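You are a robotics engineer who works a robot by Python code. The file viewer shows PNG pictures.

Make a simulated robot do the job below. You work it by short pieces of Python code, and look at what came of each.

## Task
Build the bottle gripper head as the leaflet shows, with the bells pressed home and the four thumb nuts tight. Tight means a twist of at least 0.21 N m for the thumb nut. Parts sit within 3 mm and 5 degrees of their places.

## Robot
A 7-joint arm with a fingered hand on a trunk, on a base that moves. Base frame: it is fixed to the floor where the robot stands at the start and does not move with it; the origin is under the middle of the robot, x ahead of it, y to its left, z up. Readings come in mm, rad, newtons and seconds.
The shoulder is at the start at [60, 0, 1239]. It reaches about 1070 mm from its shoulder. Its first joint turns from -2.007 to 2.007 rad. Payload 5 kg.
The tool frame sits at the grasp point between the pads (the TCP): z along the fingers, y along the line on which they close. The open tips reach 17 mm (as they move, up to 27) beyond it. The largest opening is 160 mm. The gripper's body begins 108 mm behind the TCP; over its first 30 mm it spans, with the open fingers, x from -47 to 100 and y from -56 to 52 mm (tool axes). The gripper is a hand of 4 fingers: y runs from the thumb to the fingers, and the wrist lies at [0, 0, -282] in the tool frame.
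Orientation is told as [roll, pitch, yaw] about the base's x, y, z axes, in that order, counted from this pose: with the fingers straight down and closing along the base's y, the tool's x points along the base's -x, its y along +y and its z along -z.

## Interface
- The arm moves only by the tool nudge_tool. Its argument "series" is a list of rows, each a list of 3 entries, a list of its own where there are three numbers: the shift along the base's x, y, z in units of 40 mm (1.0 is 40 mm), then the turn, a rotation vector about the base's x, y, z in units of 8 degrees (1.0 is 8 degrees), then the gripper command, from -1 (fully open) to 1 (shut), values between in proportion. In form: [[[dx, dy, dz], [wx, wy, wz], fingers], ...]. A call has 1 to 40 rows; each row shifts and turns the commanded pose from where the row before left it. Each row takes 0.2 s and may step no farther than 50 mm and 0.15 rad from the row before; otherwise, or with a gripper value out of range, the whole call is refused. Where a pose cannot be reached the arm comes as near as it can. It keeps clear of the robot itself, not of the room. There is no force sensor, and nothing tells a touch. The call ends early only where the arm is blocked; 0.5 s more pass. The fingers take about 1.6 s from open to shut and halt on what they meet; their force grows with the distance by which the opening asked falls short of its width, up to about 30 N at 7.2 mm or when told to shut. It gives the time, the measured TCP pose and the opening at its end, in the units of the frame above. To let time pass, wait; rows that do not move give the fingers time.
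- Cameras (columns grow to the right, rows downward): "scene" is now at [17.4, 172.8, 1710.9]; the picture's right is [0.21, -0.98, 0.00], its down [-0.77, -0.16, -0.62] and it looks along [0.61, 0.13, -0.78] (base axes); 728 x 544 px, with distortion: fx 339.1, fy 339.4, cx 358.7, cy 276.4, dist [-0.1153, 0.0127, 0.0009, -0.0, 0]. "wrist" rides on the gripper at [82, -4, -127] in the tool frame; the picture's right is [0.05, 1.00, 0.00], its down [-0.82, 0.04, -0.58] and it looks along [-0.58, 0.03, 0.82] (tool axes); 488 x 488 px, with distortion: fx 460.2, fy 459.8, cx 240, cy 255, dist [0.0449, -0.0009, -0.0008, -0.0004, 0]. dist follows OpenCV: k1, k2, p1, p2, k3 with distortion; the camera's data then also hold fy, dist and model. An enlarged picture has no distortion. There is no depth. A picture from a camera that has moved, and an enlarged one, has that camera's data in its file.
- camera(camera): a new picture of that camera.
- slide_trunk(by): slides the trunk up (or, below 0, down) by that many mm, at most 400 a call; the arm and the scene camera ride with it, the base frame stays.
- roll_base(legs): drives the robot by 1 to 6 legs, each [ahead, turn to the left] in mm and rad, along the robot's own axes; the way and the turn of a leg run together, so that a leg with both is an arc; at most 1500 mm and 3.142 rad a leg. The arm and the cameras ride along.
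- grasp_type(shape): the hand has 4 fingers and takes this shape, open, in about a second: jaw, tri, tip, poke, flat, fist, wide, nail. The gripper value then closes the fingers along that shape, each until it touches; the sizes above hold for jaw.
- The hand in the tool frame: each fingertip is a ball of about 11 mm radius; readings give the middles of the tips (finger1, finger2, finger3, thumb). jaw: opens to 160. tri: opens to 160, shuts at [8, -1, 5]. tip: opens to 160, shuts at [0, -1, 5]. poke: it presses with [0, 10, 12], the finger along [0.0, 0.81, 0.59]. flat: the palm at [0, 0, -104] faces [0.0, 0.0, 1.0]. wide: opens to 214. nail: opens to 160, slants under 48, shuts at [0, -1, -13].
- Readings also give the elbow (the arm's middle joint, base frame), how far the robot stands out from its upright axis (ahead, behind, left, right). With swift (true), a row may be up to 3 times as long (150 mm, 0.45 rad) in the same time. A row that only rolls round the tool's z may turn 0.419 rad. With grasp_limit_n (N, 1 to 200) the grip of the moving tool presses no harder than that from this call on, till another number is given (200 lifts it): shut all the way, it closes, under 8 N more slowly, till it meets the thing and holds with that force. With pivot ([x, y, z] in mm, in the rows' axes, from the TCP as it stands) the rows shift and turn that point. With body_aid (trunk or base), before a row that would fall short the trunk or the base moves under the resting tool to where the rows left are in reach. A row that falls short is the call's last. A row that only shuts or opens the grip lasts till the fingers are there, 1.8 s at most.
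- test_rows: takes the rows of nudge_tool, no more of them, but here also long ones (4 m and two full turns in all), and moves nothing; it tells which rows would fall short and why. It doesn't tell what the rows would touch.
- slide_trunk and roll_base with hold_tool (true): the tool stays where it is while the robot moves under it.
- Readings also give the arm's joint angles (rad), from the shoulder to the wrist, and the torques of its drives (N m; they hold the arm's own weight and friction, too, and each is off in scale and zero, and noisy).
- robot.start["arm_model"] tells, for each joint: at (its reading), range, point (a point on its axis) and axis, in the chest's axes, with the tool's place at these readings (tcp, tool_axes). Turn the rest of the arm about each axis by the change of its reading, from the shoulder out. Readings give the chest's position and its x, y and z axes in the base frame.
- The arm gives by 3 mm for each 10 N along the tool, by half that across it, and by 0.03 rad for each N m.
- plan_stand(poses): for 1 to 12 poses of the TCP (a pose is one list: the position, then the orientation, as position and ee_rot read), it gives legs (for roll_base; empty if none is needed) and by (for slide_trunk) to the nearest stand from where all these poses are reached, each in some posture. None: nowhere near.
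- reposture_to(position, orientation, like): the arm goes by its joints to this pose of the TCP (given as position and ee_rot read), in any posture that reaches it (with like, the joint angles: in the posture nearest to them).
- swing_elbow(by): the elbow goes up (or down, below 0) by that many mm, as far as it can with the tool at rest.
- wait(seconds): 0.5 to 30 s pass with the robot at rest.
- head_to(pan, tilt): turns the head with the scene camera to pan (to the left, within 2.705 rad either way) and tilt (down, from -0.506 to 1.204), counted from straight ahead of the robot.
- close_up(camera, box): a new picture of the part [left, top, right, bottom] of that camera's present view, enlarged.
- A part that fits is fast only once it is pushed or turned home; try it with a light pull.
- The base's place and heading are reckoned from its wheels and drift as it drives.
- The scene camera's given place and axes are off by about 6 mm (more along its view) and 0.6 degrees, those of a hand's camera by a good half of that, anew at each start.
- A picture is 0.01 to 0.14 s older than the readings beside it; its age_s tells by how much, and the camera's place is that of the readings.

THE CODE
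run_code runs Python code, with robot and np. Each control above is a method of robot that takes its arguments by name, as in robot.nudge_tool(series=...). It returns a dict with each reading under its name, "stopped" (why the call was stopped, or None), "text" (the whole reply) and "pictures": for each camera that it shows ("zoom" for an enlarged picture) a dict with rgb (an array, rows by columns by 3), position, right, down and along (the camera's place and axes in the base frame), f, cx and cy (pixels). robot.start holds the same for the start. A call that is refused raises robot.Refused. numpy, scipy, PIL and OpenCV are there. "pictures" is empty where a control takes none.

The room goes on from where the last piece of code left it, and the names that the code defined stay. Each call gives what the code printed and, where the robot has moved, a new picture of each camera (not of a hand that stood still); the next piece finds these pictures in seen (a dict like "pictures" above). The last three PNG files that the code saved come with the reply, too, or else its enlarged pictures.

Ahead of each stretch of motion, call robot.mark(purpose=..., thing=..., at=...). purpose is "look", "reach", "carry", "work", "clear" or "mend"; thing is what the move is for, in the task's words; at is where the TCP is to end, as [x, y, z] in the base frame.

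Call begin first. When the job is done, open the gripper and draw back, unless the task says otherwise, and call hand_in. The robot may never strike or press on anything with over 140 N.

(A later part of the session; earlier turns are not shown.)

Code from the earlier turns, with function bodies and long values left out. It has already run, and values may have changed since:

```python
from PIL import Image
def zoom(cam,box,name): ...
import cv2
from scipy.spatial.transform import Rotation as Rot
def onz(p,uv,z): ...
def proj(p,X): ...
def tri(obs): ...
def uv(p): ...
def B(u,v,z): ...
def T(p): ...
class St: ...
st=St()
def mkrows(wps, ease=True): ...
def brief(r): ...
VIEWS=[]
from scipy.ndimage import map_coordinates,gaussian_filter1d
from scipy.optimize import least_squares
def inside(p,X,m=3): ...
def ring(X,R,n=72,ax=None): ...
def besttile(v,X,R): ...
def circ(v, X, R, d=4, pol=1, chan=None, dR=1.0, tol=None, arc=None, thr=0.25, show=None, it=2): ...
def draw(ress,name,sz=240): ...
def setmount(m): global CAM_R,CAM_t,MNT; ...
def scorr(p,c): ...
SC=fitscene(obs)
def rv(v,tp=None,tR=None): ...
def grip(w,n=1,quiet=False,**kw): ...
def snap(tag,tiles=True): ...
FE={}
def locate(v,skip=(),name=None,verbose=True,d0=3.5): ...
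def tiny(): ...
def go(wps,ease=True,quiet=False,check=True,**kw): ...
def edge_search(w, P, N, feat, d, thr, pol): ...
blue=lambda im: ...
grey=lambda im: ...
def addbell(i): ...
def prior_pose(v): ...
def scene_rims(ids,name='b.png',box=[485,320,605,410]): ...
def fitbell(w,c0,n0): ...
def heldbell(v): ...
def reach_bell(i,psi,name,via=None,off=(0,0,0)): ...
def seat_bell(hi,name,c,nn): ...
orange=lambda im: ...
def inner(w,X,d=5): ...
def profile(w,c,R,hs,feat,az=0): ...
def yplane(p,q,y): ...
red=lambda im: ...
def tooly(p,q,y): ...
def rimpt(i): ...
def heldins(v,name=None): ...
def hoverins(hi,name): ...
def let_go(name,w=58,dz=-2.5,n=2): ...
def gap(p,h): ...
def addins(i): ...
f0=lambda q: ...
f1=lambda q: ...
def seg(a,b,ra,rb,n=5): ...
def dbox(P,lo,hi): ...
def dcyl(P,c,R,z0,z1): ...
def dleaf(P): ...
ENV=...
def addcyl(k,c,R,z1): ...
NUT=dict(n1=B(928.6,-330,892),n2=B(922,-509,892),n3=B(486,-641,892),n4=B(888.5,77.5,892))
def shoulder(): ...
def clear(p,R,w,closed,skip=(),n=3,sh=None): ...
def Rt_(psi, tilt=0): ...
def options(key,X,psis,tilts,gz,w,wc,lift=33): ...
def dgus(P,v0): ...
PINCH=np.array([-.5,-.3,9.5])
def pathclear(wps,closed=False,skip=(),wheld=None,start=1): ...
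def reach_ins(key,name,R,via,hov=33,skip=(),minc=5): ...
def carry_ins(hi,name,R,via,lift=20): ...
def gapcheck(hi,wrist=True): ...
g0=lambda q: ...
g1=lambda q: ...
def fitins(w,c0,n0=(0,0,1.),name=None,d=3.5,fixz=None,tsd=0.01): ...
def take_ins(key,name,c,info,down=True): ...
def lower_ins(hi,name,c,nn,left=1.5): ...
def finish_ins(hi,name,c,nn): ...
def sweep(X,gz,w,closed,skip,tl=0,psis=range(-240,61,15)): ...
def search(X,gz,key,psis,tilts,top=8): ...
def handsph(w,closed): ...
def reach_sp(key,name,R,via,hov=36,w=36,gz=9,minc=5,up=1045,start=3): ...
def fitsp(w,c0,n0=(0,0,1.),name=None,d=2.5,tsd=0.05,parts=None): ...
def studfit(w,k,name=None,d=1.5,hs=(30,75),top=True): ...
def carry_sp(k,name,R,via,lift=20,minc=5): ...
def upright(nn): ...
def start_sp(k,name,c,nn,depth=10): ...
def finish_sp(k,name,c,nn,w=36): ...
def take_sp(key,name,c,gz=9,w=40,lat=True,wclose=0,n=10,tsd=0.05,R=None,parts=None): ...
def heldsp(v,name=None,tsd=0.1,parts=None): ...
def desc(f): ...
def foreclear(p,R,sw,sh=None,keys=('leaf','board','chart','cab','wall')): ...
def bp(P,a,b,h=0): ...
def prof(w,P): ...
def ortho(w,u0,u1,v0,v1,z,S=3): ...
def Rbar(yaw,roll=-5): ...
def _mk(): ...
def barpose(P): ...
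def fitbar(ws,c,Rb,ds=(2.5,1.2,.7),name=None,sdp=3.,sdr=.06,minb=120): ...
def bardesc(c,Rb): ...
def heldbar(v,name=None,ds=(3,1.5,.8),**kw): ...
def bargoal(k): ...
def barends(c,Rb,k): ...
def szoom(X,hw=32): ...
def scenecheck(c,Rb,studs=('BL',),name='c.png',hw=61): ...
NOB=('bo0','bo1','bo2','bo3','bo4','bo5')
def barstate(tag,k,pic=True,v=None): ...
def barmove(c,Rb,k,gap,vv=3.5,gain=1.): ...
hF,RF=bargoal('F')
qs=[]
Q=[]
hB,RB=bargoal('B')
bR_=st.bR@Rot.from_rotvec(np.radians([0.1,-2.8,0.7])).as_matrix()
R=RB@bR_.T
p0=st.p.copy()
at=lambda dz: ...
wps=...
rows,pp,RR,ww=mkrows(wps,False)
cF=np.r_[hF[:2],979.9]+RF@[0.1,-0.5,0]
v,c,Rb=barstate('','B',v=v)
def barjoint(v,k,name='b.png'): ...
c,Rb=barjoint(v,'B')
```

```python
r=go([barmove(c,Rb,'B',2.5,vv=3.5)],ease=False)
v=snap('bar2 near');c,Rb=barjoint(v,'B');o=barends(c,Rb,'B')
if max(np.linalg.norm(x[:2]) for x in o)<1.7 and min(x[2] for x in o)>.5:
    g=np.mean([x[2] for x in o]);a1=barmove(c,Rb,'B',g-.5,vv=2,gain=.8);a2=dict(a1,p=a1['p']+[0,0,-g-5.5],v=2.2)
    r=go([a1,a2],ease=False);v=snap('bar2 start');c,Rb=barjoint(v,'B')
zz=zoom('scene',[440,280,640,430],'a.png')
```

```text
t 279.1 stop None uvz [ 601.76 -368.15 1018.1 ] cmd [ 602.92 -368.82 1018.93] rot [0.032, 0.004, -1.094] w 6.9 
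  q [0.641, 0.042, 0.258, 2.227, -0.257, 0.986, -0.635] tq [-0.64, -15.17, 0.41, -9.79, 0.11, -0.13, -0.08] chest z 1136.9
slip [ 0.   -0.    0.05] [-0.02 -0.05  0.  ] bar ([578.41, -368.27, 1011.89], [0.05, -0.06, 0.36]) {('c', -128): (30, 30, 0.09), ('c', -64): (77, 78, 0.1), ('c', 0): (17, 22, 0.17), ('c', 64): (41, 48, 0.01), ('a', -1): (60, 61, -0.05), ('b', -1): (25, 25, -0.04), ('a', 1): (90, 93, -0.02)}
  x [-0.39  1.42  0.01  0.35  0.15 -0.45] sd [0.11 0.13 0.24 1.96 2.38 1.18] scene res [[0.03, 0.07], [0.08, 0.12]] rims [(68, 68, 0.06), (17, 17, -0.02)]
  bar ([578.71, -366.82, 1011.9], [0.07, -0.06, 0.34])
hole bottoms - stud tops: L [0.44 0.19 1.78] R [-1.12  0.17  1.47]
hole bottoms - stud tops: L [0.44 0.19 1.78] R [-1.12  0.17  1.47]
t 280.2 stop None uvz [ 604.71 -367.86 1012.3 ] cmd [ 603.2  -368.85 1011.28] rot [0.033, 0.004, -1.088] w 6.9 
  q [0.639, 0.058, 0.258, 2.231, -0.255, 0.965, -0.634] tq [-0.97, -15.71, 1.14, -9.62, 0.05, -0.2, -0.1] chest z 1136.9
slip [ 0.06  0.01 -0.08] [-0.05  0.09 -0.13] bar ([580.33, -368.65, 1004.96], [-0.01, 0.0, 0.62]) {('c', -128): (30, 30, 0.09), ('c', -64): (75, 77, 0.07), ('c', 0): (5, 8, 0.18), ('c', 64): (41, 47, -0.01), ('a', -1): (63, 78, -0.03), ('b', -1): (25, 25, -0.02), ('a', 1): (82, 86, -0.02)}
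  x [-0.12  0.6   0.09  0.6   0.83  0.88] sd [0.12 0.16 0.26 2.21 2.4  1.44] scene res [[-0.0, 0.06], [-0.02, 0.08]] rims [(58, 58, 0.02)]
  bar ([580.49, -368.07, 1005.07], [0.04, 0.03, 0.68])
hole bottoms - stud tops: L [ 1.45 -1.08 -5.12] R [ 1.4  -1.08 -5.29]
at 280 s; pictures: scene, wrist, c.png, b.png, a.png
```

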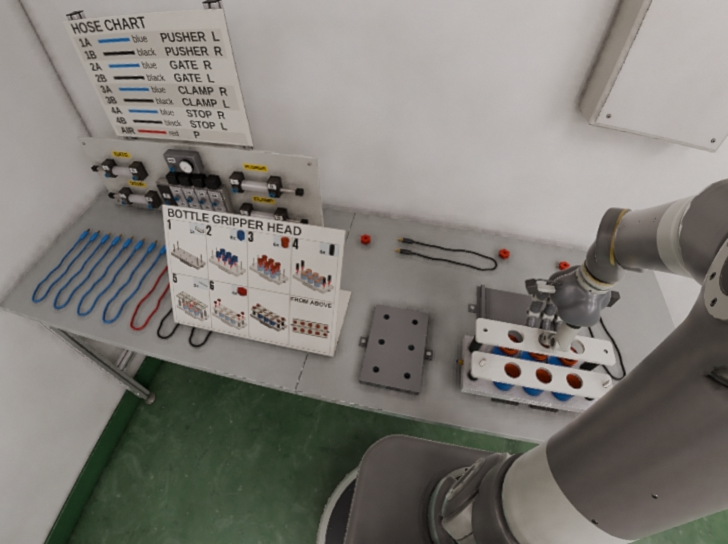

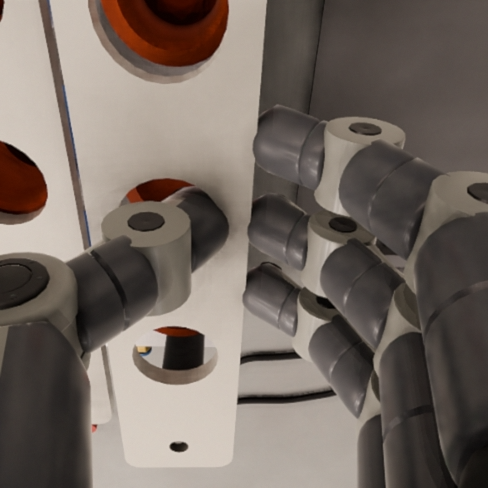

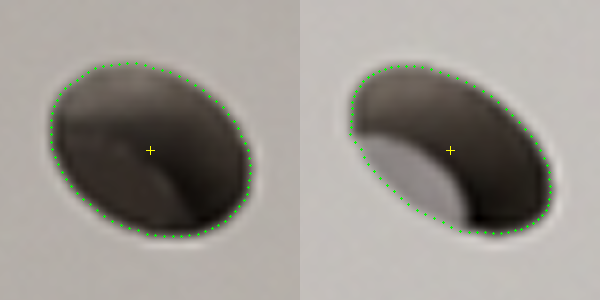

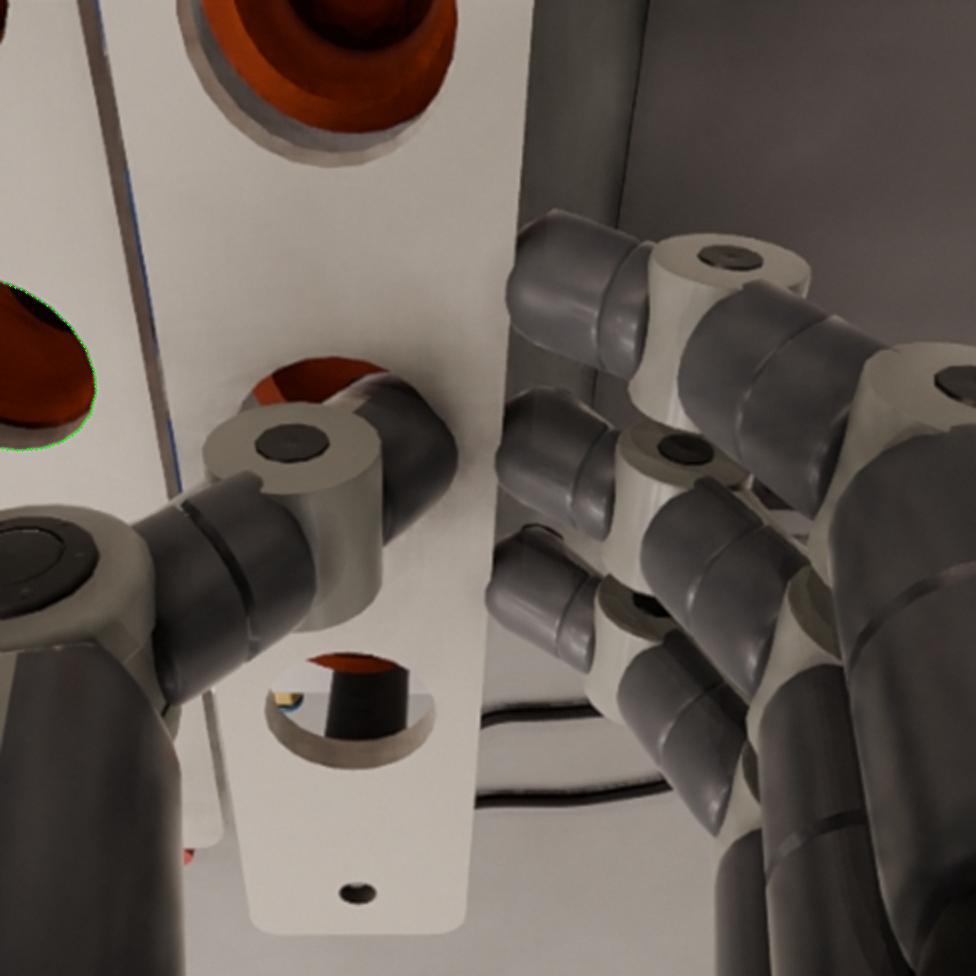

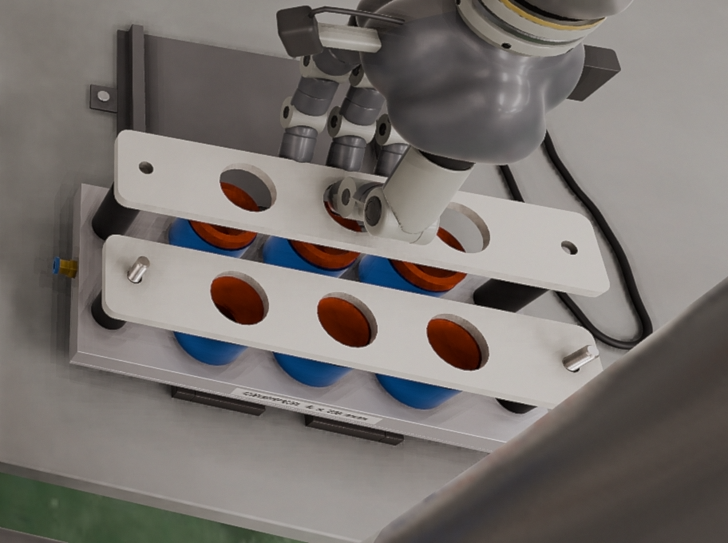

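```python
p0=st.p.copy();dz=c[2]-979.7;e=B(-.7,.5,0)
r=go([dict(p=p0+e+[0,0,-dz+5],v=7),dict(p=p0+e+[0,0,-dz],v=3)],ease=False)
v=snap('bar2 down');locate(v,skip=NOB+('hF0','hF64','hF-64'),verbose=True);c,Rb=heldbar(v)
assert abs(c[2]-980)<2.5
robot.mark(purpose='clear',thing='bar 2',at=(st.p+[0,0,60]).tolist());r=grip(15)
v=snap('bar2 free');locate(v,skip=NOB+('hF0','hF64','hF-64'),verbose=False);c,Rb,info=fitbar(rv(v,*v['true']),c,Rb,ds=(3.5,2,1,.7),name='b.png');print(bardesc(c,Rb),info)
zz=zoom('scene',[440,280,640,430],'a.png')
```

```text
t 281.6 stop None uvz [ 602.93 -367.17  986.  ] cmd [ 602.5  -368.35  985.91] rot [0.033, 0.004, -1.086] w 6.9 
  q [0.63, 0.099, 0.255, 2.26, -0.246, 0.88, -0.593] tq [-0.16, -15.2, 0.35, -10.06, -0.1, -0.12, -0.11] chest z 1136.9
loc {'back': (88, np.float64(0.03))} 
  true-cmd [-0.14  0.95  0.21] [ 1.99 -1.47 -0.49] true-prior [-0.12 -0.07 -0.01  0.05  0.09 -1.05] sd [0.5  0.89 1.   2.49 2.47 0.79]
slip [-0.07  0.01 -0.  ] [-0.08  0.18  0.11] bar ([578.82, -367.98, 979.66], [-0.1, 0.21, 0.71]) {('c', -128): (20, 24, 0.15), ('c', -64): (90, 90, 0.08), ('c', 0): (7, 12, 0.17), ('c', 64): (41, 48, -0.01), ('a', -1): (70, 71, -0.03), ('b', -1): (21, 22, -0.01), ('a', 1): (88, 91, -0.02)}
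t 282.9 stop None uvz [ 602.88 -367.49  986.2 ] cmd [ 602.5  -368.35  985.91] rot [0.031, 0.004, -1.086] w 15.0 
  q [0.632, 0.099, 0.255, 2.26, -0.246, 0.881, -0.593] tq [-0.68, -15.22, 0.62, -9.31, 0.02, -0.1, -0.13] chest z 1136.9
  tips [0.5, 18.3, 6.2] [0.3, -19.6, 3.9]
([578.69, -368.18, 979.79], [-0.08, 0.05, 0.82]) {('c', -128): (24, 26, 0.1), ('c', -64): (90, 90, 0.07), ('c', 0): (17, 21, 0.08), ('c', 64): (43, 48, 0.0), ('a', -1): (68, 68, -0.03), ('b', -1): (19, 21, -0.0), ('a', 1): (101, 102, -0.04)}
at 283 s; pictures: scene, wrist, b.png, a.png
```

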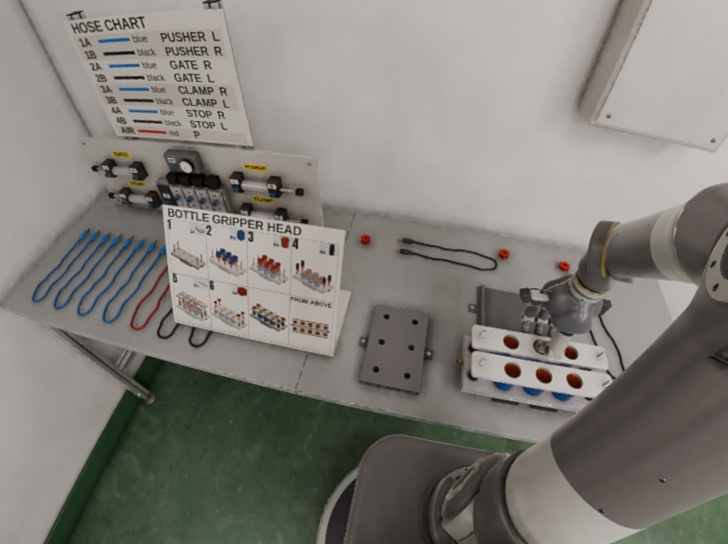

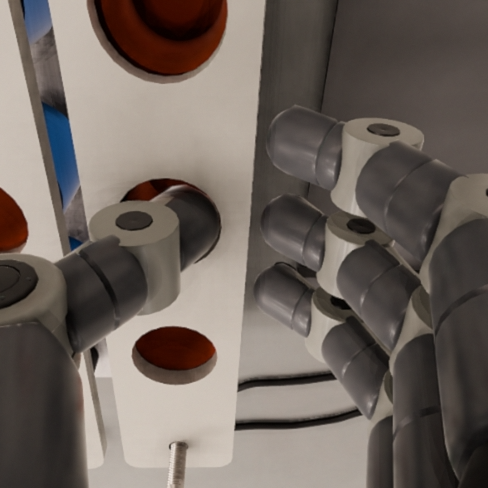

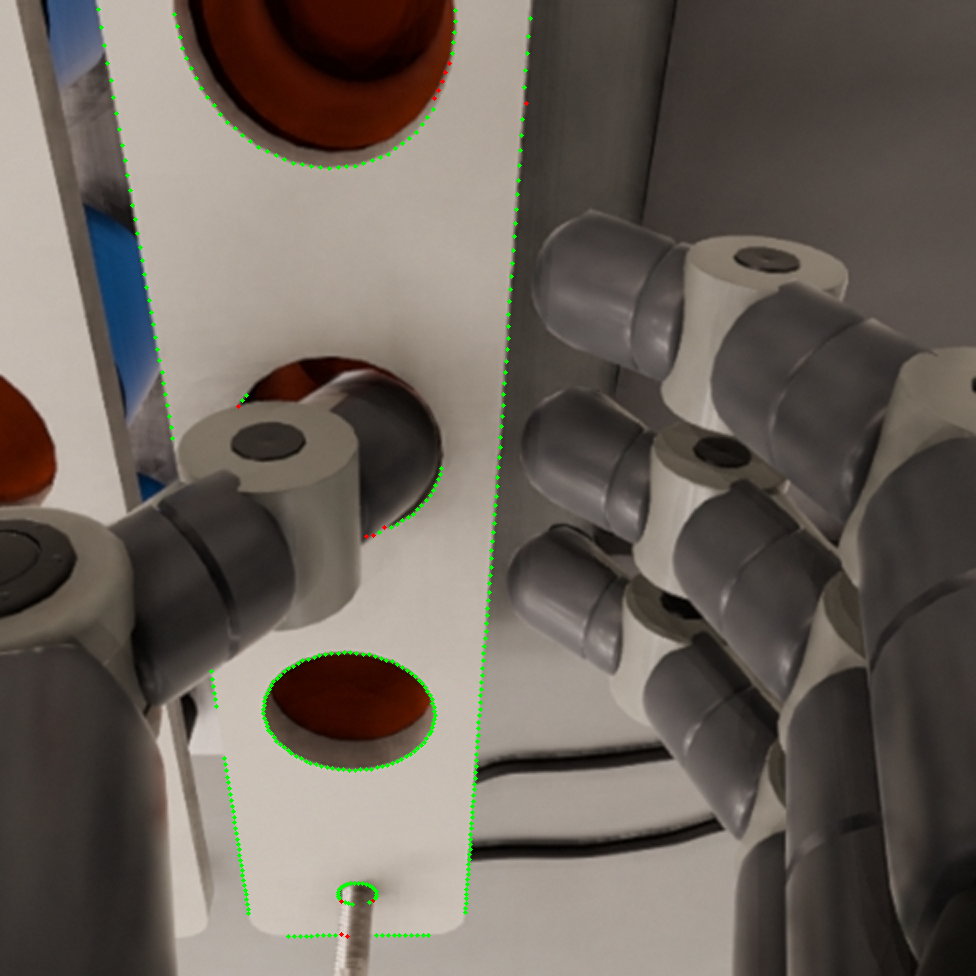

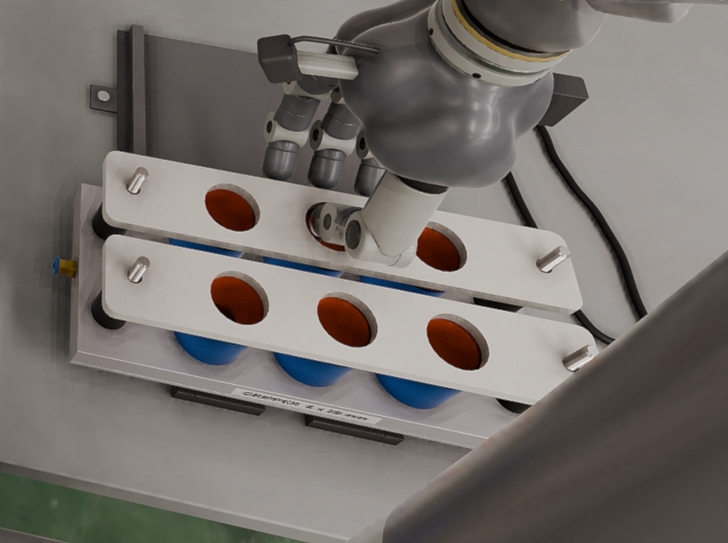

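```python
ENV['barB']=lambda P:dbox(P,(550,-515,971),(608,-220,980))
def crop(w,X,R=26,sz=240):
    p=besttile(w,X,R);u=proj(p,X);h=R*p['f']/np.linalg.norm(X-p['position']);s=sz/(2*h)
    M=np.array([[s,0,sz/2-s*u[0]],[0,s,sz/2-s*u[1]]]);return cv2.warpAffine(np.ascontiguousarray(p['rgb']).astype(np.uint8),M,(sz,sz),flags=cv2.INTER_CUBIC)
def redfrac(w,X):
    F=w['full']
    if not inside(F,ring(X,19)).all(): return 0
    u=proj(F,ring(X,11));I=F['rgb'][np.round(u[:,1]).astype(int),np.round(u[:,0]).astype(int)].astype(float);return ((I[:,0]>I[:,1]*1.6)&(I[:,0]>50)).mean()
L=[]
for i,vv in enumerate(VIEWS):
    w=rv(vv,*vv['true']) if 'true' in vv else rv(vv)
    for k,X in NUT.items():
        if redfrac(w,X)>.7: d=X-w['full']['position'];L.append((k,i,round(np.linalg.norm(d)),round(np.degrees(np.arccos(-d[2]/np.linalg.norm(d)))),w))
L.sort(key=lambda t:(t[0],t[2]));print([t[:4] for t in L])
ims=[]
for t in L[:20]:
    im=crop(t[4],NUT[t[0]]-[0,0,4]);cv2.putText(im,'%s v%d %d %d'%t[:4],(3,14),0,.45,(255,255,0));ims.append(im)
while len(ims)%5: ims.append(ims[0]*0)
Image.fromarray(np.vstack([np.hstack(ims[i:i+5]) for i in range(0,len(ims),5)])).save('a.png')
```

```text
[('n1', 59, 207, 31), ('n1', 60, 207, 31), ('n1', 61, 208, 31), ('n1', 58, 236, 26), ('n1', 0, 655, 50), ('n2', 97, 580, 71), ('n2', 1, 585, 55), ('n2', 96, 607, 65), ('n2', 0, 608, 46), ('n2', 95, 612, 64), ('n2', 94, 616, 64), ('n3', 76, 330, 51), ('n3', 19, 362, 59), ('n3', 20, 363, 59), ('n3', 18, 377, 55), ('n3', 75, 379, 43), ('n3', 68, 385, 47), ('n3', 74, 392, 42), ('n3', 12, 427, 60), ('n4', 83, 263, 6), ('n4', 33, 304, 25)]
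at 283 s; pictures: a.png
```

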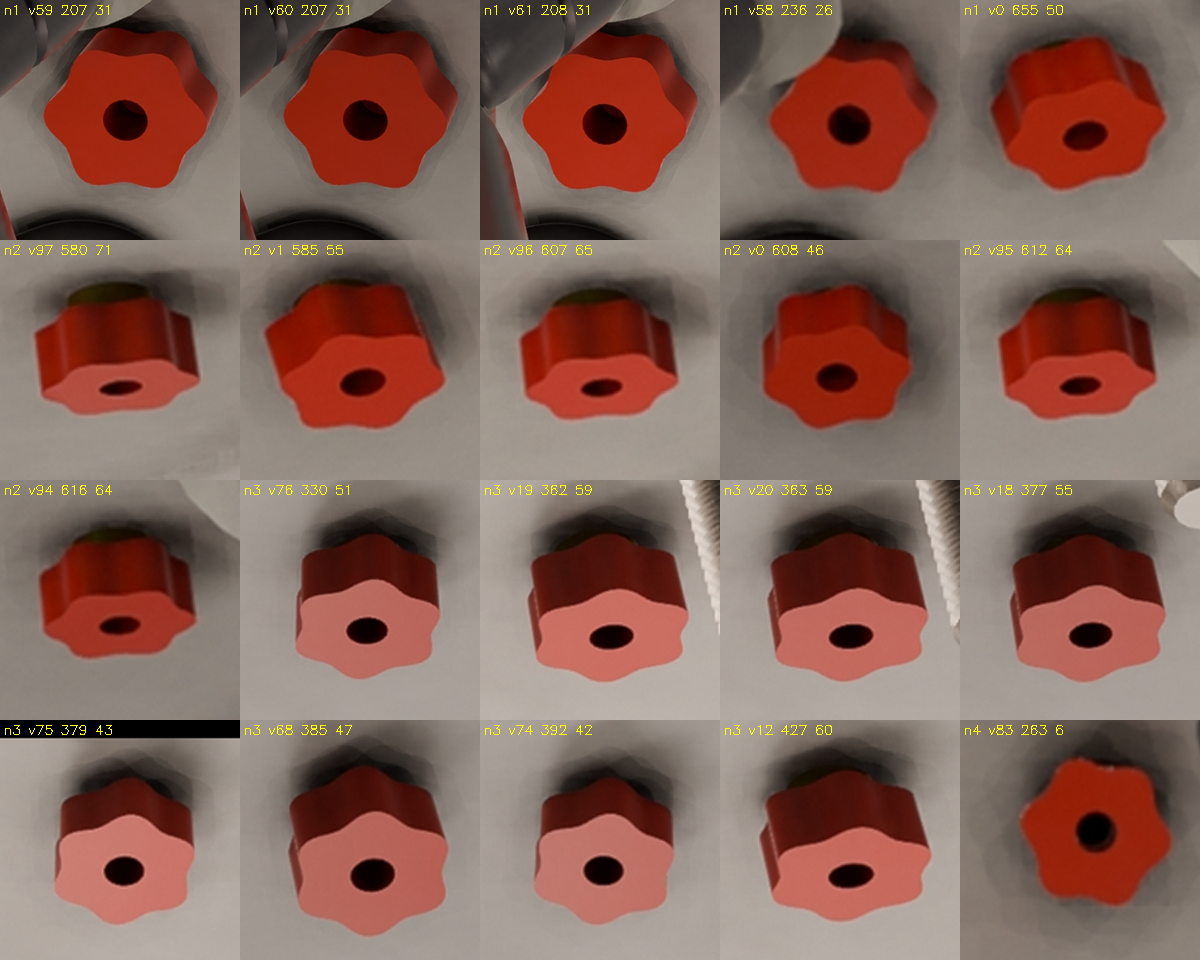

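```python
obs={k:[] for k in NUT}
for k,i,dist,ang,w in L:
    if ang>66 or dist>620: continue
    q=circ(w,NUT[k]+[0,0,3],4.5,d=6,pol=1,dR=.6,chan=[1,0,0])
    if q and q['frac']>.6: obs[k].append((i,q,w));print(k,i,'true' in VIEWS[i],np.round(T(q['X']),1),round(q['R'],2),np.round(uv((q['X']-w['full']['position'])/(q['X']-w['full']['position'])[2]),2))
for k in obs:
    if len(obs[k])>1: X,e=tri([(q['p'],q['uv']) for i,q,w in obs[k]]);print(k,T(X),e)
tiny()
```

```text
n1 59 False [ 930.  -334.5  895. ] 4.27 [ 0.27 -0.52]
n1 60 False [ 930.  -334.5  895. ] 4.27 [ 0.27 -0.52]
n1 61 False [ 929.4 -333.9  895. ] 4.29 [ 0.28 -0.52]
n1 58 False [ 928.2 -334.   895. ] 4.26 [ 0.23 -0.43]
n2 1 False [ 918.9 -508.9  895. ] 4.17 [-1.36  0.47]
n2 96 True [ 920.1 -508.   895. ] 4.07 [-1.69  1.39]
n2 0 False [ 920.1 -510.2  895. ] 4.16 [-1.04 -0.14]
n2 95 True [ 919.5 -507.8  895. ] 4.05 [-1.6  1.3]
n2 94 True [ 919.4 -507.7  895. ] 4.05 [-1.59  1.3 ]
n3 76 True [ 486.5 -642.5  895. ] 4.17 [0.66 1.08]
n3 19 True [ 485.9 -642.7  895. ] 4.18 [0.81 1.48]
n3 20 True [ 486.  -642.5  895. ] 4.16 [0.8  1.47]
n3 18 True [ 485.8 -642.9  895. ] 4.16 [0.71 1.3 ]
n3 75 True [ 485.3 -643.4  895. ] 4.17 [0.5 0.8]
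n3 68 True [ 485.6 -643.1  895. ] 4.19 [0.49 0.96]
n3 74 True [ 485.3 -643.4  895. ] 4.16 [0.49 0.76]
n3 12 True [ 486.  -641.7  895. ] 4.12 [0.71 1.58]
n4 83 False [892.2  77.4 895. ] 4.24 [-0.   0.1]
n4 33 False [888.9  77.3 895. ] 4.31 [-0.12 -0.46]
n1 [ 927.6  -330.81  888.13] [0.52, 0.52, 0.44, 1.0]
n2 [ 921.98 -509.88  893.33] [0.51, 0.48, 0.13, 0.11, 0.03]
n3 [ 484.77 -644.68  893.39] [0.59, 0.22, 0.12, 0.19, 0.24, 0.07, 0.24, 0.24]
n4 [890.64  77.58 893.65] [1.62, 1.62]
at 283 s; pictures: t.png
```

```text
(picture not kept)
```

```python
NUT['n1']=B(929,-333,893.7);NUT['n2']=B(921.6,-509.6,893.7);NUT['n3']=B(484.9,-644.4,893.7);NUT['n4']=B(890.6,77.5,893.7)
red=lambda im:im[...,0]-im[...,1]
def outline(w,X):
    a=np.radians(np.arange(0,360,2.));N=np.c_[np.cos(a),np.sin(a),0*a];o=np.array(w['full']['position'])
    i,D=edge_search(w,X+15.5*N,N,lambda im:im[...,0],3.,.8,0);P=o+D*((X[2]-o[2])/D[:,2])[:,None]-X
    return np.arctan2(P[:,1],P[:,0]),np.hypot(P[:,0],P[:,1])
import scipy
im=np.full((500,1100,3),255,np.uint8)
for j,(k,idx) in enumerate((('n1',59),('n4',83),('n3',75))):
    i,q,w=[o_ for o_ in obs[k] if o_[0]==idx][0];X=onz(q['p'],q['uv'],893.7);th,rr=outline(w,X)
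    f=lambda x:x[0]+x[1]*np.cos(6*(th-x[2]))+x[3]*np.cos(12*(th-x[2]))+x[4]*np.cos(th)+x[5]*np.sin(th)-rr
    s=min((least_squares(f,[15.5,1.3,ph,0,0,0],loss='cauchy',f_scale=.15) for ph in np.radians([0,15,30,45])),key=lambda s:s.cost);print(k,np.round(s.x,2),(np.abs(s.fun)<.2).mean(),'lobe dir in uv',(np.degrees(s.x[2])-27.1+(30 if s.x[1]<0 else 0))%60)
    for t_,r_ in zip(th,rr): cv2.circle(im,(int((np.degrees(t_-s.x[2])%360)*3),int(500-(r_-12)*70)),2,[(255,0,0),(0,160,0),(0,0,255)][j],-1)
Image.fromarray(im).save('a.png')
for k,idx in (('n3',19),('n3',12),('n2',96),('n2',97)):
    vv=VIEWS[idx];w=rv(vv,*vv['true']);X=NUT[k];o=w['full']['position'];e1=(o-X)*[1,1,0];e1/=np.linalg.norm(e1);e2=np.cross([0,0,1],e1)
    p=besttile(w,X,25)
    ims=[]
    yy,zz_=np.meshgrid(np.arange(-22,22,.125),np.arange(12,-32,-.125));P=X+yy.reshape(-1,1)*e2+zz_.reshape(-1,1)*np.array([0,0,1.]);u=proj(p,P)
    I=np.stack([map_coordinates(p['rgb'][...,c_].astype(float),[u[:,1],u[:,0]],order=3) for c_ in range(3)],1).reshape(*yy.shape,3);I=np.clip(np.clip(I,0,255)**.6*9.5,0,255).astype(np.uint8)
    for z_ in range(10,-32,-2): cv2.line(I,(0,int((12-z_)*8)),(14 if z_%10 else 30,int((12-z_)*8)),(0,255,255) if z_ else (0,255,0))
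    globals().setdefault('_t',[]).append(I);print(k,idx,np.degrees(np.arctan2(o[2]-X[2],np.linalg.norm((o-X)[:2]))))
Image.fromarray(np.hstack(_t[-4:])).save('b.png')
```

```text
n1 [14.79  1.25  0.4   0.01 -0.11  0.03] 0.8888888888888888 lobe dir in uv 55.68606572959774
n4 [14.78 -1.26  0.2   0.01 -0.05  0.08] 0.9333333333333333 lobe dir in uv 14.600729199285606
n3 [14.99 -1.21  0.83 -0.02  0.06 -0.27] 0.7055555555555556 lobe dir in uv 50.29937873187805
n3 19 30.642113427680535
n3 12 29.918046320410287
n2 96 24.59068557805125
n2 97 18.373673629027238
at 283 s; pictures: a.png, b.png
```

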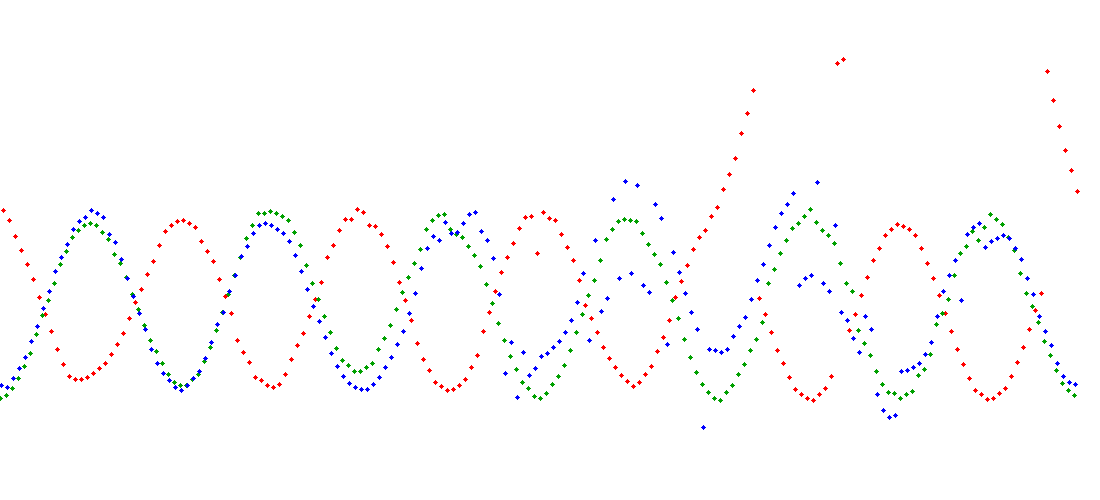

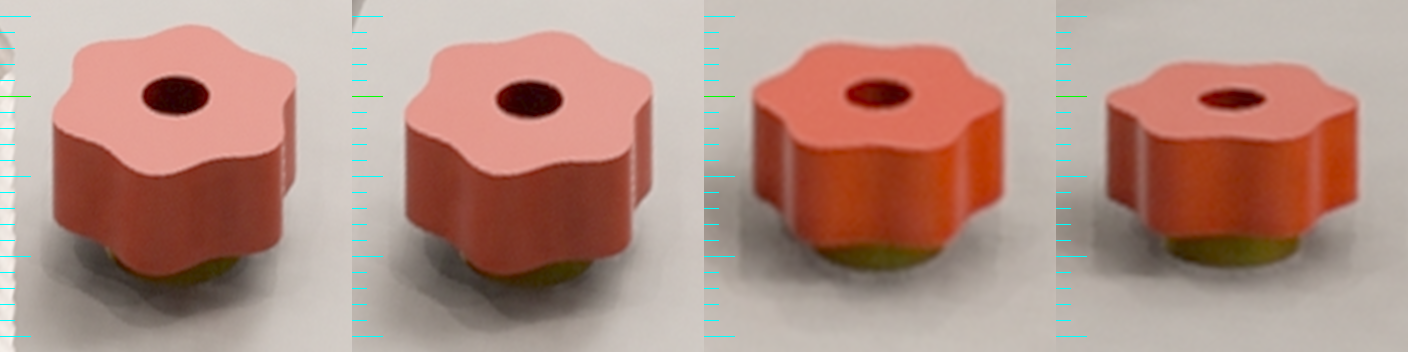

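```python
NR0,NA,NH,NK=14.8,1.22,18.,12.7
def fitnut(w,c,n=(0,0,1.),ph=None,ds=(1.5,.8,.5),tsd=.02,zsd=1.5,name=None,bore=True,low=True):
    # c: top centre; ph: a lobe's direction (base frame angle)
    full=w if 'rgb' in w else w['full'];o=np.array(full['position']);c=np.array(c,float);n=np.array(n,float);z0=c[2]
    def frame(n,ph):
        e1=np.array([np.cos(ph),np.sin(ph),0]);e1=e1-n*(e1@n);e1/=np.linalg.norm(e1);return np.array([e1,np.cross(n,e1),n]).T
    if bore:
        q=circ(w,c,4.2,d=4,pol=1,dR=.5,chan=[1,0,0])
        if q and q['frac']>.6: c=q['X']
    a=np.radians(np.arange(0,360,2.))
    def ring_(c,Rn,h):
        r_=NR0+NA*np.cos(6*a);dr=-6*NA*np.sin(6*a);E=np.c_[np.cos(a),np.sin(a),0*a];Tn=np.c_[-np.sin(a),np.cos(a),0*a];N=E*r_[:,None]-Tn*dr[:,None];N/=np.linalg.norm(N,axis=1)[:,None]
        return c+(E*r_[:,None]-[0,0,h])@Rn.T,N@Rn.T
    redf=lambda im:im[...,0]-im[...,1]*1.15
    def search(c,Rn,d):
        M=[];P,N=ring_(c,Rn,0);e=(o-c)-Rn[:,2]*((o-c)@Rn[:,2]);e/=np.linalg.norm(e);far=N@e<-0.15;near=N@e>0.35
        i,D=edge_search(w,P[far],N[far],redf,d,1.2,-1);M.append(('o',0,D))
        i,D=edge_search(w,P[near],N[near],lambda im:im[...,0],d,.8,-1);M.append(('o',0,D))
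        if low:
            P2,N2=ring_(c,Rn,NK);i,D=edge_search(w,P2[near],N2[near],redf,d,1.,-1);M.append(('o',NK,D))
        if bore:
            aa=a[::3];E=np.c_[np.cos(aa),np.sin(aa),0*aa]@Rn.T;i,D=edge_search(w,c+4.2*E,E,lambda im:im[...,0],min(d,1.2),1.,1);M.append(('c',0,D))
        return M
    def res(x,M):
        nn=np.r_[x[3:5],1.];nn/=np.linalg.norm(nn);Rn=frame(nn,x[5]);out=[]
        for kind,h,D in M:
            cc=x[:3]-nn*h;Q=(o+D*((cc-o)@nn/(D@nn))[:,None]-cc)@Rn;r_=np.hypot(Q[:,0],Q[:,1]);th=np.arctan2(Q[:,1],Q[:,0])
            out.append(r_-4.2 if kind=='c' else (r_-NR0-NA*np.cos(6*th))/np.sqrt(1+(6*NA*np.sin(6*th)/NR0)**2))
        return out
    n0=n[:2]/n[2]
    Ff=lambda x,M:np.concatenate(res(x,M)+[[(x[2]-z0)/zsd*.3],(x[3:5]-n0)/tsd*.3])
    if ph is None:
        best=None
        for ph_ in np.radians(np.arange(0,60,6.)):
            M=search(c,frame(n,ph_),2.);x=np.r_[c,n0,ph_];sc=sum((np.abs(e)<.35).sum() for e in res(x,M)[:3])
            if best is None or sc>best[0]: best=(sc,ph_)
        ph=best[1]
    x=np.r_[c,n0,ph]
    for d in ds:
        nn=np.r_[x[3:5],1.];nn/=np.linalg.norm(nn);M=search(x[:3],frame(nn,x[5]),d)
        for fs in ((.4,.1) if d>1 else (.1,)): x=least_squares(Ff,x,args=(M,),loss='cauchy',f_scale=fs,x_scale=[1,1,1,.05,.05,.05]).x
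    rs=res(x,M);nn=np.r_[x[3:5],1.];nn/=np.linalg.norm(nn);info=[(int((np.abs(e)<.2).sum()),len(e),round(float(np.median(e)),2) if len(e) else None) for e in rs]
    if name:
        p=besttile(w,x[:3]-[0,0,4],22);u=proj(p,x[:3]-nn*5);h=27*p['f']/np.linalg.norm(x[:3]-o);S=300/h;Mx=np.array([[S,0,300-S*u[0]],[0,S,300-S*u[1]]])
        p=p if inside(p,ring(x[:3]-nn*5,27)).all() else full;u=proj(p,x[:3]-nn*5);h=27*p['f']/np.linalg.norm(x[:3]-o);S=300/h;Mx=np.array([[S,0,300-S*u[0]],[0,S,300-S*u[1]]])
        im=cv2.warpAffine(np.ascontiguousarray(p['rgb']).astype(np.uint8),Mx,(600,600),flags=cv2.INTER_CUBIC)
        for q,e in zip(np.atleast_2d(proj(p,o+np.vstack([m[2] for m in M])*100)),np.concatenate(rs)): cv2.circle(im,tuple(np.round(Mx@[*q,1]).astype(int).tolist()),2,(0,255,0) if abs(e)<.2 else (0,128,255),-1)
        Image.fromarray(im).save(name)
    return x[:3],nn,x[5],info
LOBE={}
for k,idx,nm in (('n1',59,'a.png'),('n2',0,None),('n2',1,None),('n2',96,'b.png'),('n3',75,None),('n3',76,'c.png'),('n4',83,None)):
    vv=VIEWS[idx];w=rv(vv,*vv['true']) if 'true' in vv else rv(vv);c,nn,ph,info=fitnut(w,NUT[k],name=nm,tsd=.005,zsd=.5);LOBE[k]=(np.degrees(ph)-27.1)%60;print(k,idx,np.round(T(c),1),round(LOBE[k],1),info)
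st.shape='tip'
for k in NUT:
    az=np.degrees(np.arctan2(*(T(NUT[k])-T(shoulder()))[[1,0]]));print(k,'azimuth',round(az));sweep(NUT[k],4.3,40,24,[k,'table'],psis=[LOBE[k]+60*j for j in range(-5,2)])
st.shape='jaw'
```

```text
n1 59 [ 928.8 -332.2  890.5] 55.7 [(78, 78, -0.02), (59, 63, -0.0), (63, 63, -0.02), (58, 60, 0.17)]
n2 0 [ 932.7 -508.5  882.8] 47.6 [(83, 84, 0.0), (67, 74, 0.05), (74, 74, -0.05), (56, 60, 0.07)]
n2 1 [ 935.5 -514.8  882.7] 48.3 [(72, 76, -0.0), (60, 66, 0.08), (66, 66, -0.03), (53, 60, 0.06)]
n2 96 [ 936.2 -521.2  885.4] 48.9 [(82, 88, 0.04), (50, 72, 0.13), (72, 72, -0.03), (60, 60, 0.0)]
n3 75 [ 481.5 -649.7  887.2] 50.4 [(75, 76, -0.0), (62, 67, 0.05), (67, 67, -0.06), (60, 60, 0.05)]
n3 76 [ 481.3 -651.2  886.9] 50.5 [(73, 76, -0.01), (58, 67, 0.04), (66, 67, -0.05), (59, 60, 0.11)]
n4 83 [892.2  77.3 892.2] 14.7 [(78, 78, -0.02), (67, 68, 0.04), (63, 68, 0.01), (40, 60, 0.04)]
n1 azimuth -8
   -244:8 f3-rack r702 | -184:-12 cam-wall r702 | -124:-31 f1-wall r702 | -64:-37 f3-wall r702 | -4:-7 f1-cable1 r701 | 55:-9 f2-cable1 r701 | 115:8 f3-rack r702
n2 azimuth -22
   -251:-9 f2-cable2 r741 | -191:-7 f3-cable2 r742 | -131:-16 f1-wall r742 | -71:-30 f3-wall r741 | -11:5 thumb-cable2 r741 | 48:8 f1-rack r741 | 108:-9 f2-cable2 r741
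n3 azimuth -59
   -249:34 thumb-cable2 r485 | -189:55 thumb-barF r485 | -129:30 f1-cable2 r485 | -69:-7 f3-cable2 r484 | -9:-5 f1-plate r484 | 50:49 thumb-cable2 r485 | 110:34 thumb-cable2 r485
n4 azimuth 25
   -285:50 thumb-cable1 r724 | -225:-7 f1-cable1 r724 | -165:-7 f3-cable1 r725 | -105:-6 f1-wall r725 | -45:12 f3-wall r725 | 14:-10 f3-board r724 | 74:50 thumb-cable1 r724
at 283 s; pictures: a.png, b.png, c.png
```

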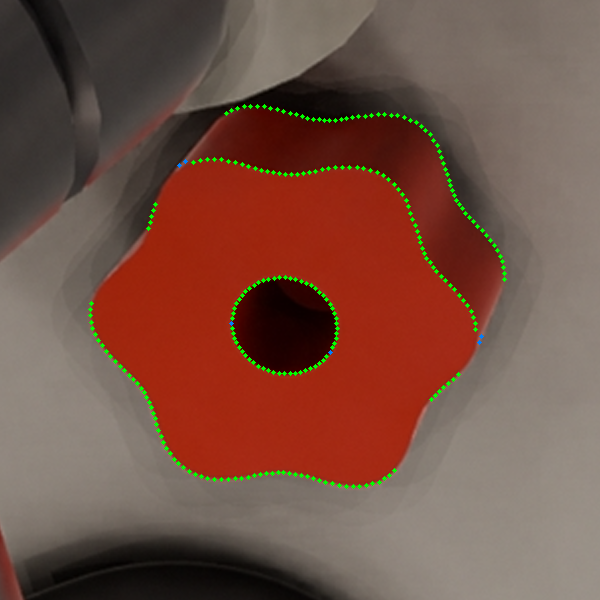

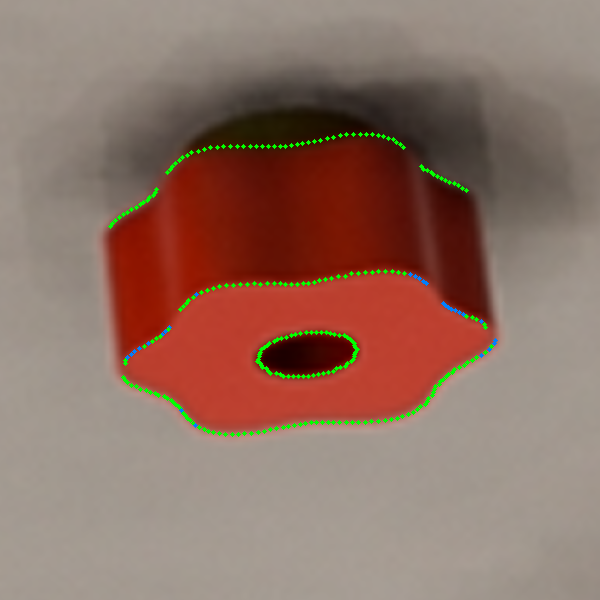

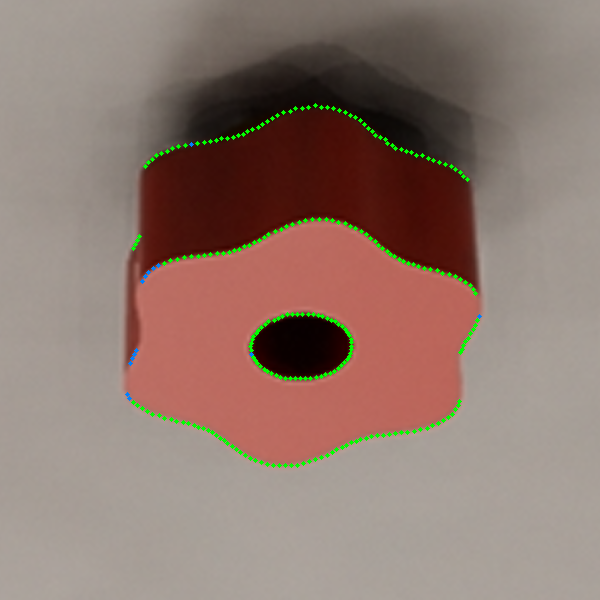

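```python
for NR0,NK in ((14.8,12.0),(14.7,12.0),(14.7,11.8),(14.75,12.2)):
    o_=[]
    for k,idx in (('n1',59),('n2',0),('n2',96),('n3',75),('n3',76),('n3',19),('n4',83),('n4',33)):
        vv=VIEWS[idx];w=rv(vv,*vv['true']) if 'true' in vv else rv(vv);c,nn,ph,info=fitnut(w,NUT[k],ph=np.radians(LOBE[k]+27.1),tsd=.005,zsd=3);o_.append((round(c[2],1),[x[2] for x in info]))
    print(NR0,NK,[x[0] for x in o_],o_[0][1],o_[4][1])
tiny()
```

```text
14.8 12.0 [np.float64(891.9), np.float64(889.0), np.float64(891.5), np.float64(891.6), np.float64(891.5), np.float64(892.8), np.float64(892.2), np.float64(892.7)] [-0.01, -0.01, -0.0, 0.15] [-0.02, -0.0, 0.0, 0.06]
14.7 12.0 [np.float64(893.0), np.float64(891.1), np.float64(892.5), np.float64(892.9), np.float64(892.5), np.float64(893.5), np.float64(893.9), np.float64(894.4)] [-0.01, -0.01, -0.01, 0.13] [-0.01, 0.01, -0.02, 0.04]
14.7 11.8 [np.float64(893.3), np.float64(892.8), np.float64(894.1), np.float64(894.1), np.float64(893.6), np.float64(894.7), np.float64(893.9), np.float64(894.9)] [-0.01, -0.02, 0.01, 0.12] [-0.03, -0.01, 0.04, 0.02]
14.75 12.2 [np.float64(892.0), np.float64(888.1), np.float64(890.2), np.float64(891.0), np.float64(890.8), np.float64(891.9), np.float64(893.1), np.float64(893.1)] [-0.01, -0.0, -0.02, 0.14] [-0.0, 0.03, -0.04, 0.06]
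at 283 s; pictures: t.png
```

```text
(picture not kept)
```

```python
NR0,NK=14.7,11.9
def grid(im,u0,u1,v0,v1,S):
    im=np.ascontiguousarray(im)
    for u_ in range(int(np.ceil(u0/50))*50,u1,50): cv2.line(im,(0,int((u1-u_)*S)),(im.shape[1],int((u1-u_)*S)),(0,160,160));cv2.putText(im,str(u_),(2,int((u1-u_)*S)-2),0,.4,(255,255,0))
    for v_ in range(int(np.ceil(v0/50))*50,v1,50): cv2.line(im,(int((v1-v_)*S),0),(int((v1-v_)*S),im.shape[0]),(0,160,160));cv2.putText(im,str(v_),(int((v1-v_)*S)+2,12),0,.4,(255,255,0))
    return im
tl=[scorr(robot.close_up(camera='scene',box=b_)['pictures']['zoom'],SC) for b_ in ([340,200,470,297],[450,215,580,312])]
sw=dict(full=scorr(robot.camera(camera='scene')['pictures']['scene'],SC),tiles=tl)
a_=grid(ortho(sw,790,1030,-660,160,880,S=1.6),790,1030,-660,160,1.6)
vv=VIEWS[96];b_=grid(ortho(rv(vv,*vv['true']),790,1030,-660,160,880,S=1.6),790,1030,-660,160,1.6)
vv=VIEWS[0];c_=grid(ortho(rv(vv),790,1030,-660,160,880,S=1.6),790,1030,-660,160,1.6)
Image.fromarray(np.vstack([a_,b_,c_])).save('a.png')
```

```text
at 283 s; pictures: a.png
```

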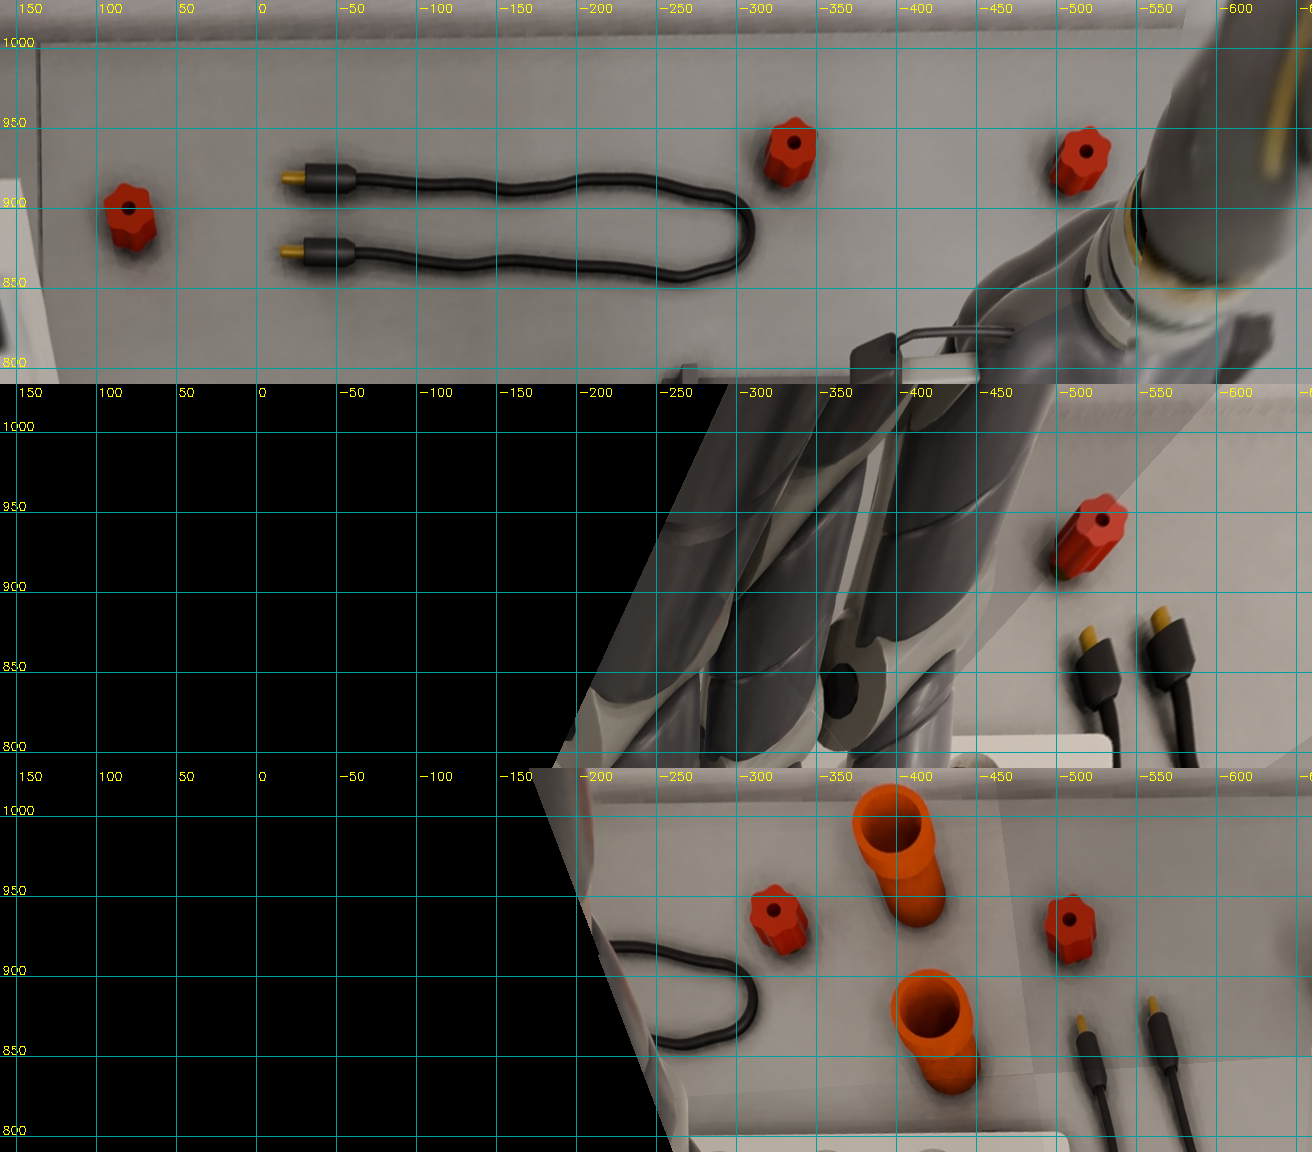

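```python
ENV['cable2']=lambda P:dbox(P,(565,-640,876),(890,-510,886));ENV['cable1']=lambda P:dbox(P,(852,-314,876),(922,-14,883))
for k in NUT: addcyl(k,T(NUT[k]),16,894)
LOBE['n2']=48.3;NUT['n2']=B(921.8,-509.8,893.7)
p0=st.p.copy();R=Rt_(LOBE['n2']-60,0);tg=NUT['n2']-[0,0,4]-R@PINCH
wps=[dict(p=p0+[0,0,14],v=14),dict(p=p0+[0,0,42],b=20),dict(p=B(800,-450,1010),R=Rt_(-35,0),b=60),dict(p=tg+[0,0,48],R=R,v=34)]
pathclear(wps,start=2);st.shape='tip';print(clear(tg+[0,0,48],R,160,False,n=4));st.shape='jaw'
robot.mark(purpose='reach',thing='thumb nut 1',at=tg.tolist())
r=go(wps);r=robot.grasp_type(shape='tip');st.r=r;st.w=160;st.shape='tip';brief(r);print(r['fingertips'])
v=snap('nut1 above');c,nn,ph,info=fitnut(rv(v),NUT['n2'],ph=np.radians(LOBE['n2']+27.1),name='a.png',tsd=.005);print(T(c),(np.degrees(ph)-27.1)%60,info)
```

```text
clearance [(6.4, ('thumb', 'barB'), 2), (6.8, ('palm', 'cab'), 13), (8.8, ('f1', 'barB'), 2), (8.9, ('f2', 'barB'), 2), (9.1, ('f3', 'barB'), 2)] of 14
([(9.2, 'palm', 'cab'), (14.3, 'fore', 'cab'), (34.1, 'box', 'wall'), (41.8, 'f3', 'wall')], 745)
t 286.2 stop None uvz [ 919.87 -507.79  948.2 ] cmd [ 921.37 -509.4   947.2 ] rot [0.001, 0.004, 0.269] w 15.7 
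  q [0.543, 1.044, 0.347, 0.84, -0.764, 1.55, -2.084] tq [-0.19, -37.05, 4.63, -10.74, 0.14, -0.04, -0.13] chest z 1136.9
t 287.1 stop None uvz [ 920.14 -507.93  948.3 ] cmd [ 921.37 -509.4   947.2 ] rot [0.002, 0.0, 0.27] w 160.2 
  q [0.545, 1.04, 0.349, 0.846, -0.763, 1.543, -2.079] tq [-0.63, -37.5, 4.32, -10.99, 0.11, -0.01, -0.05] chest z 1136.9
[[30.5, 113.2, -6.0], [-0.1, 90.0, 6.6], [-29.7, 114.6, -5.3], [-0.5, -88.1, 6.3]]
[ 923.7  -513.22  892.16] 47.94587967944046 [(79, 79, -0.01), (44, 60, -0.0), (63, 63, -0.01), (60, 60, 0.12)]
at 287 s; pictures: scene, wrist, a.png
```

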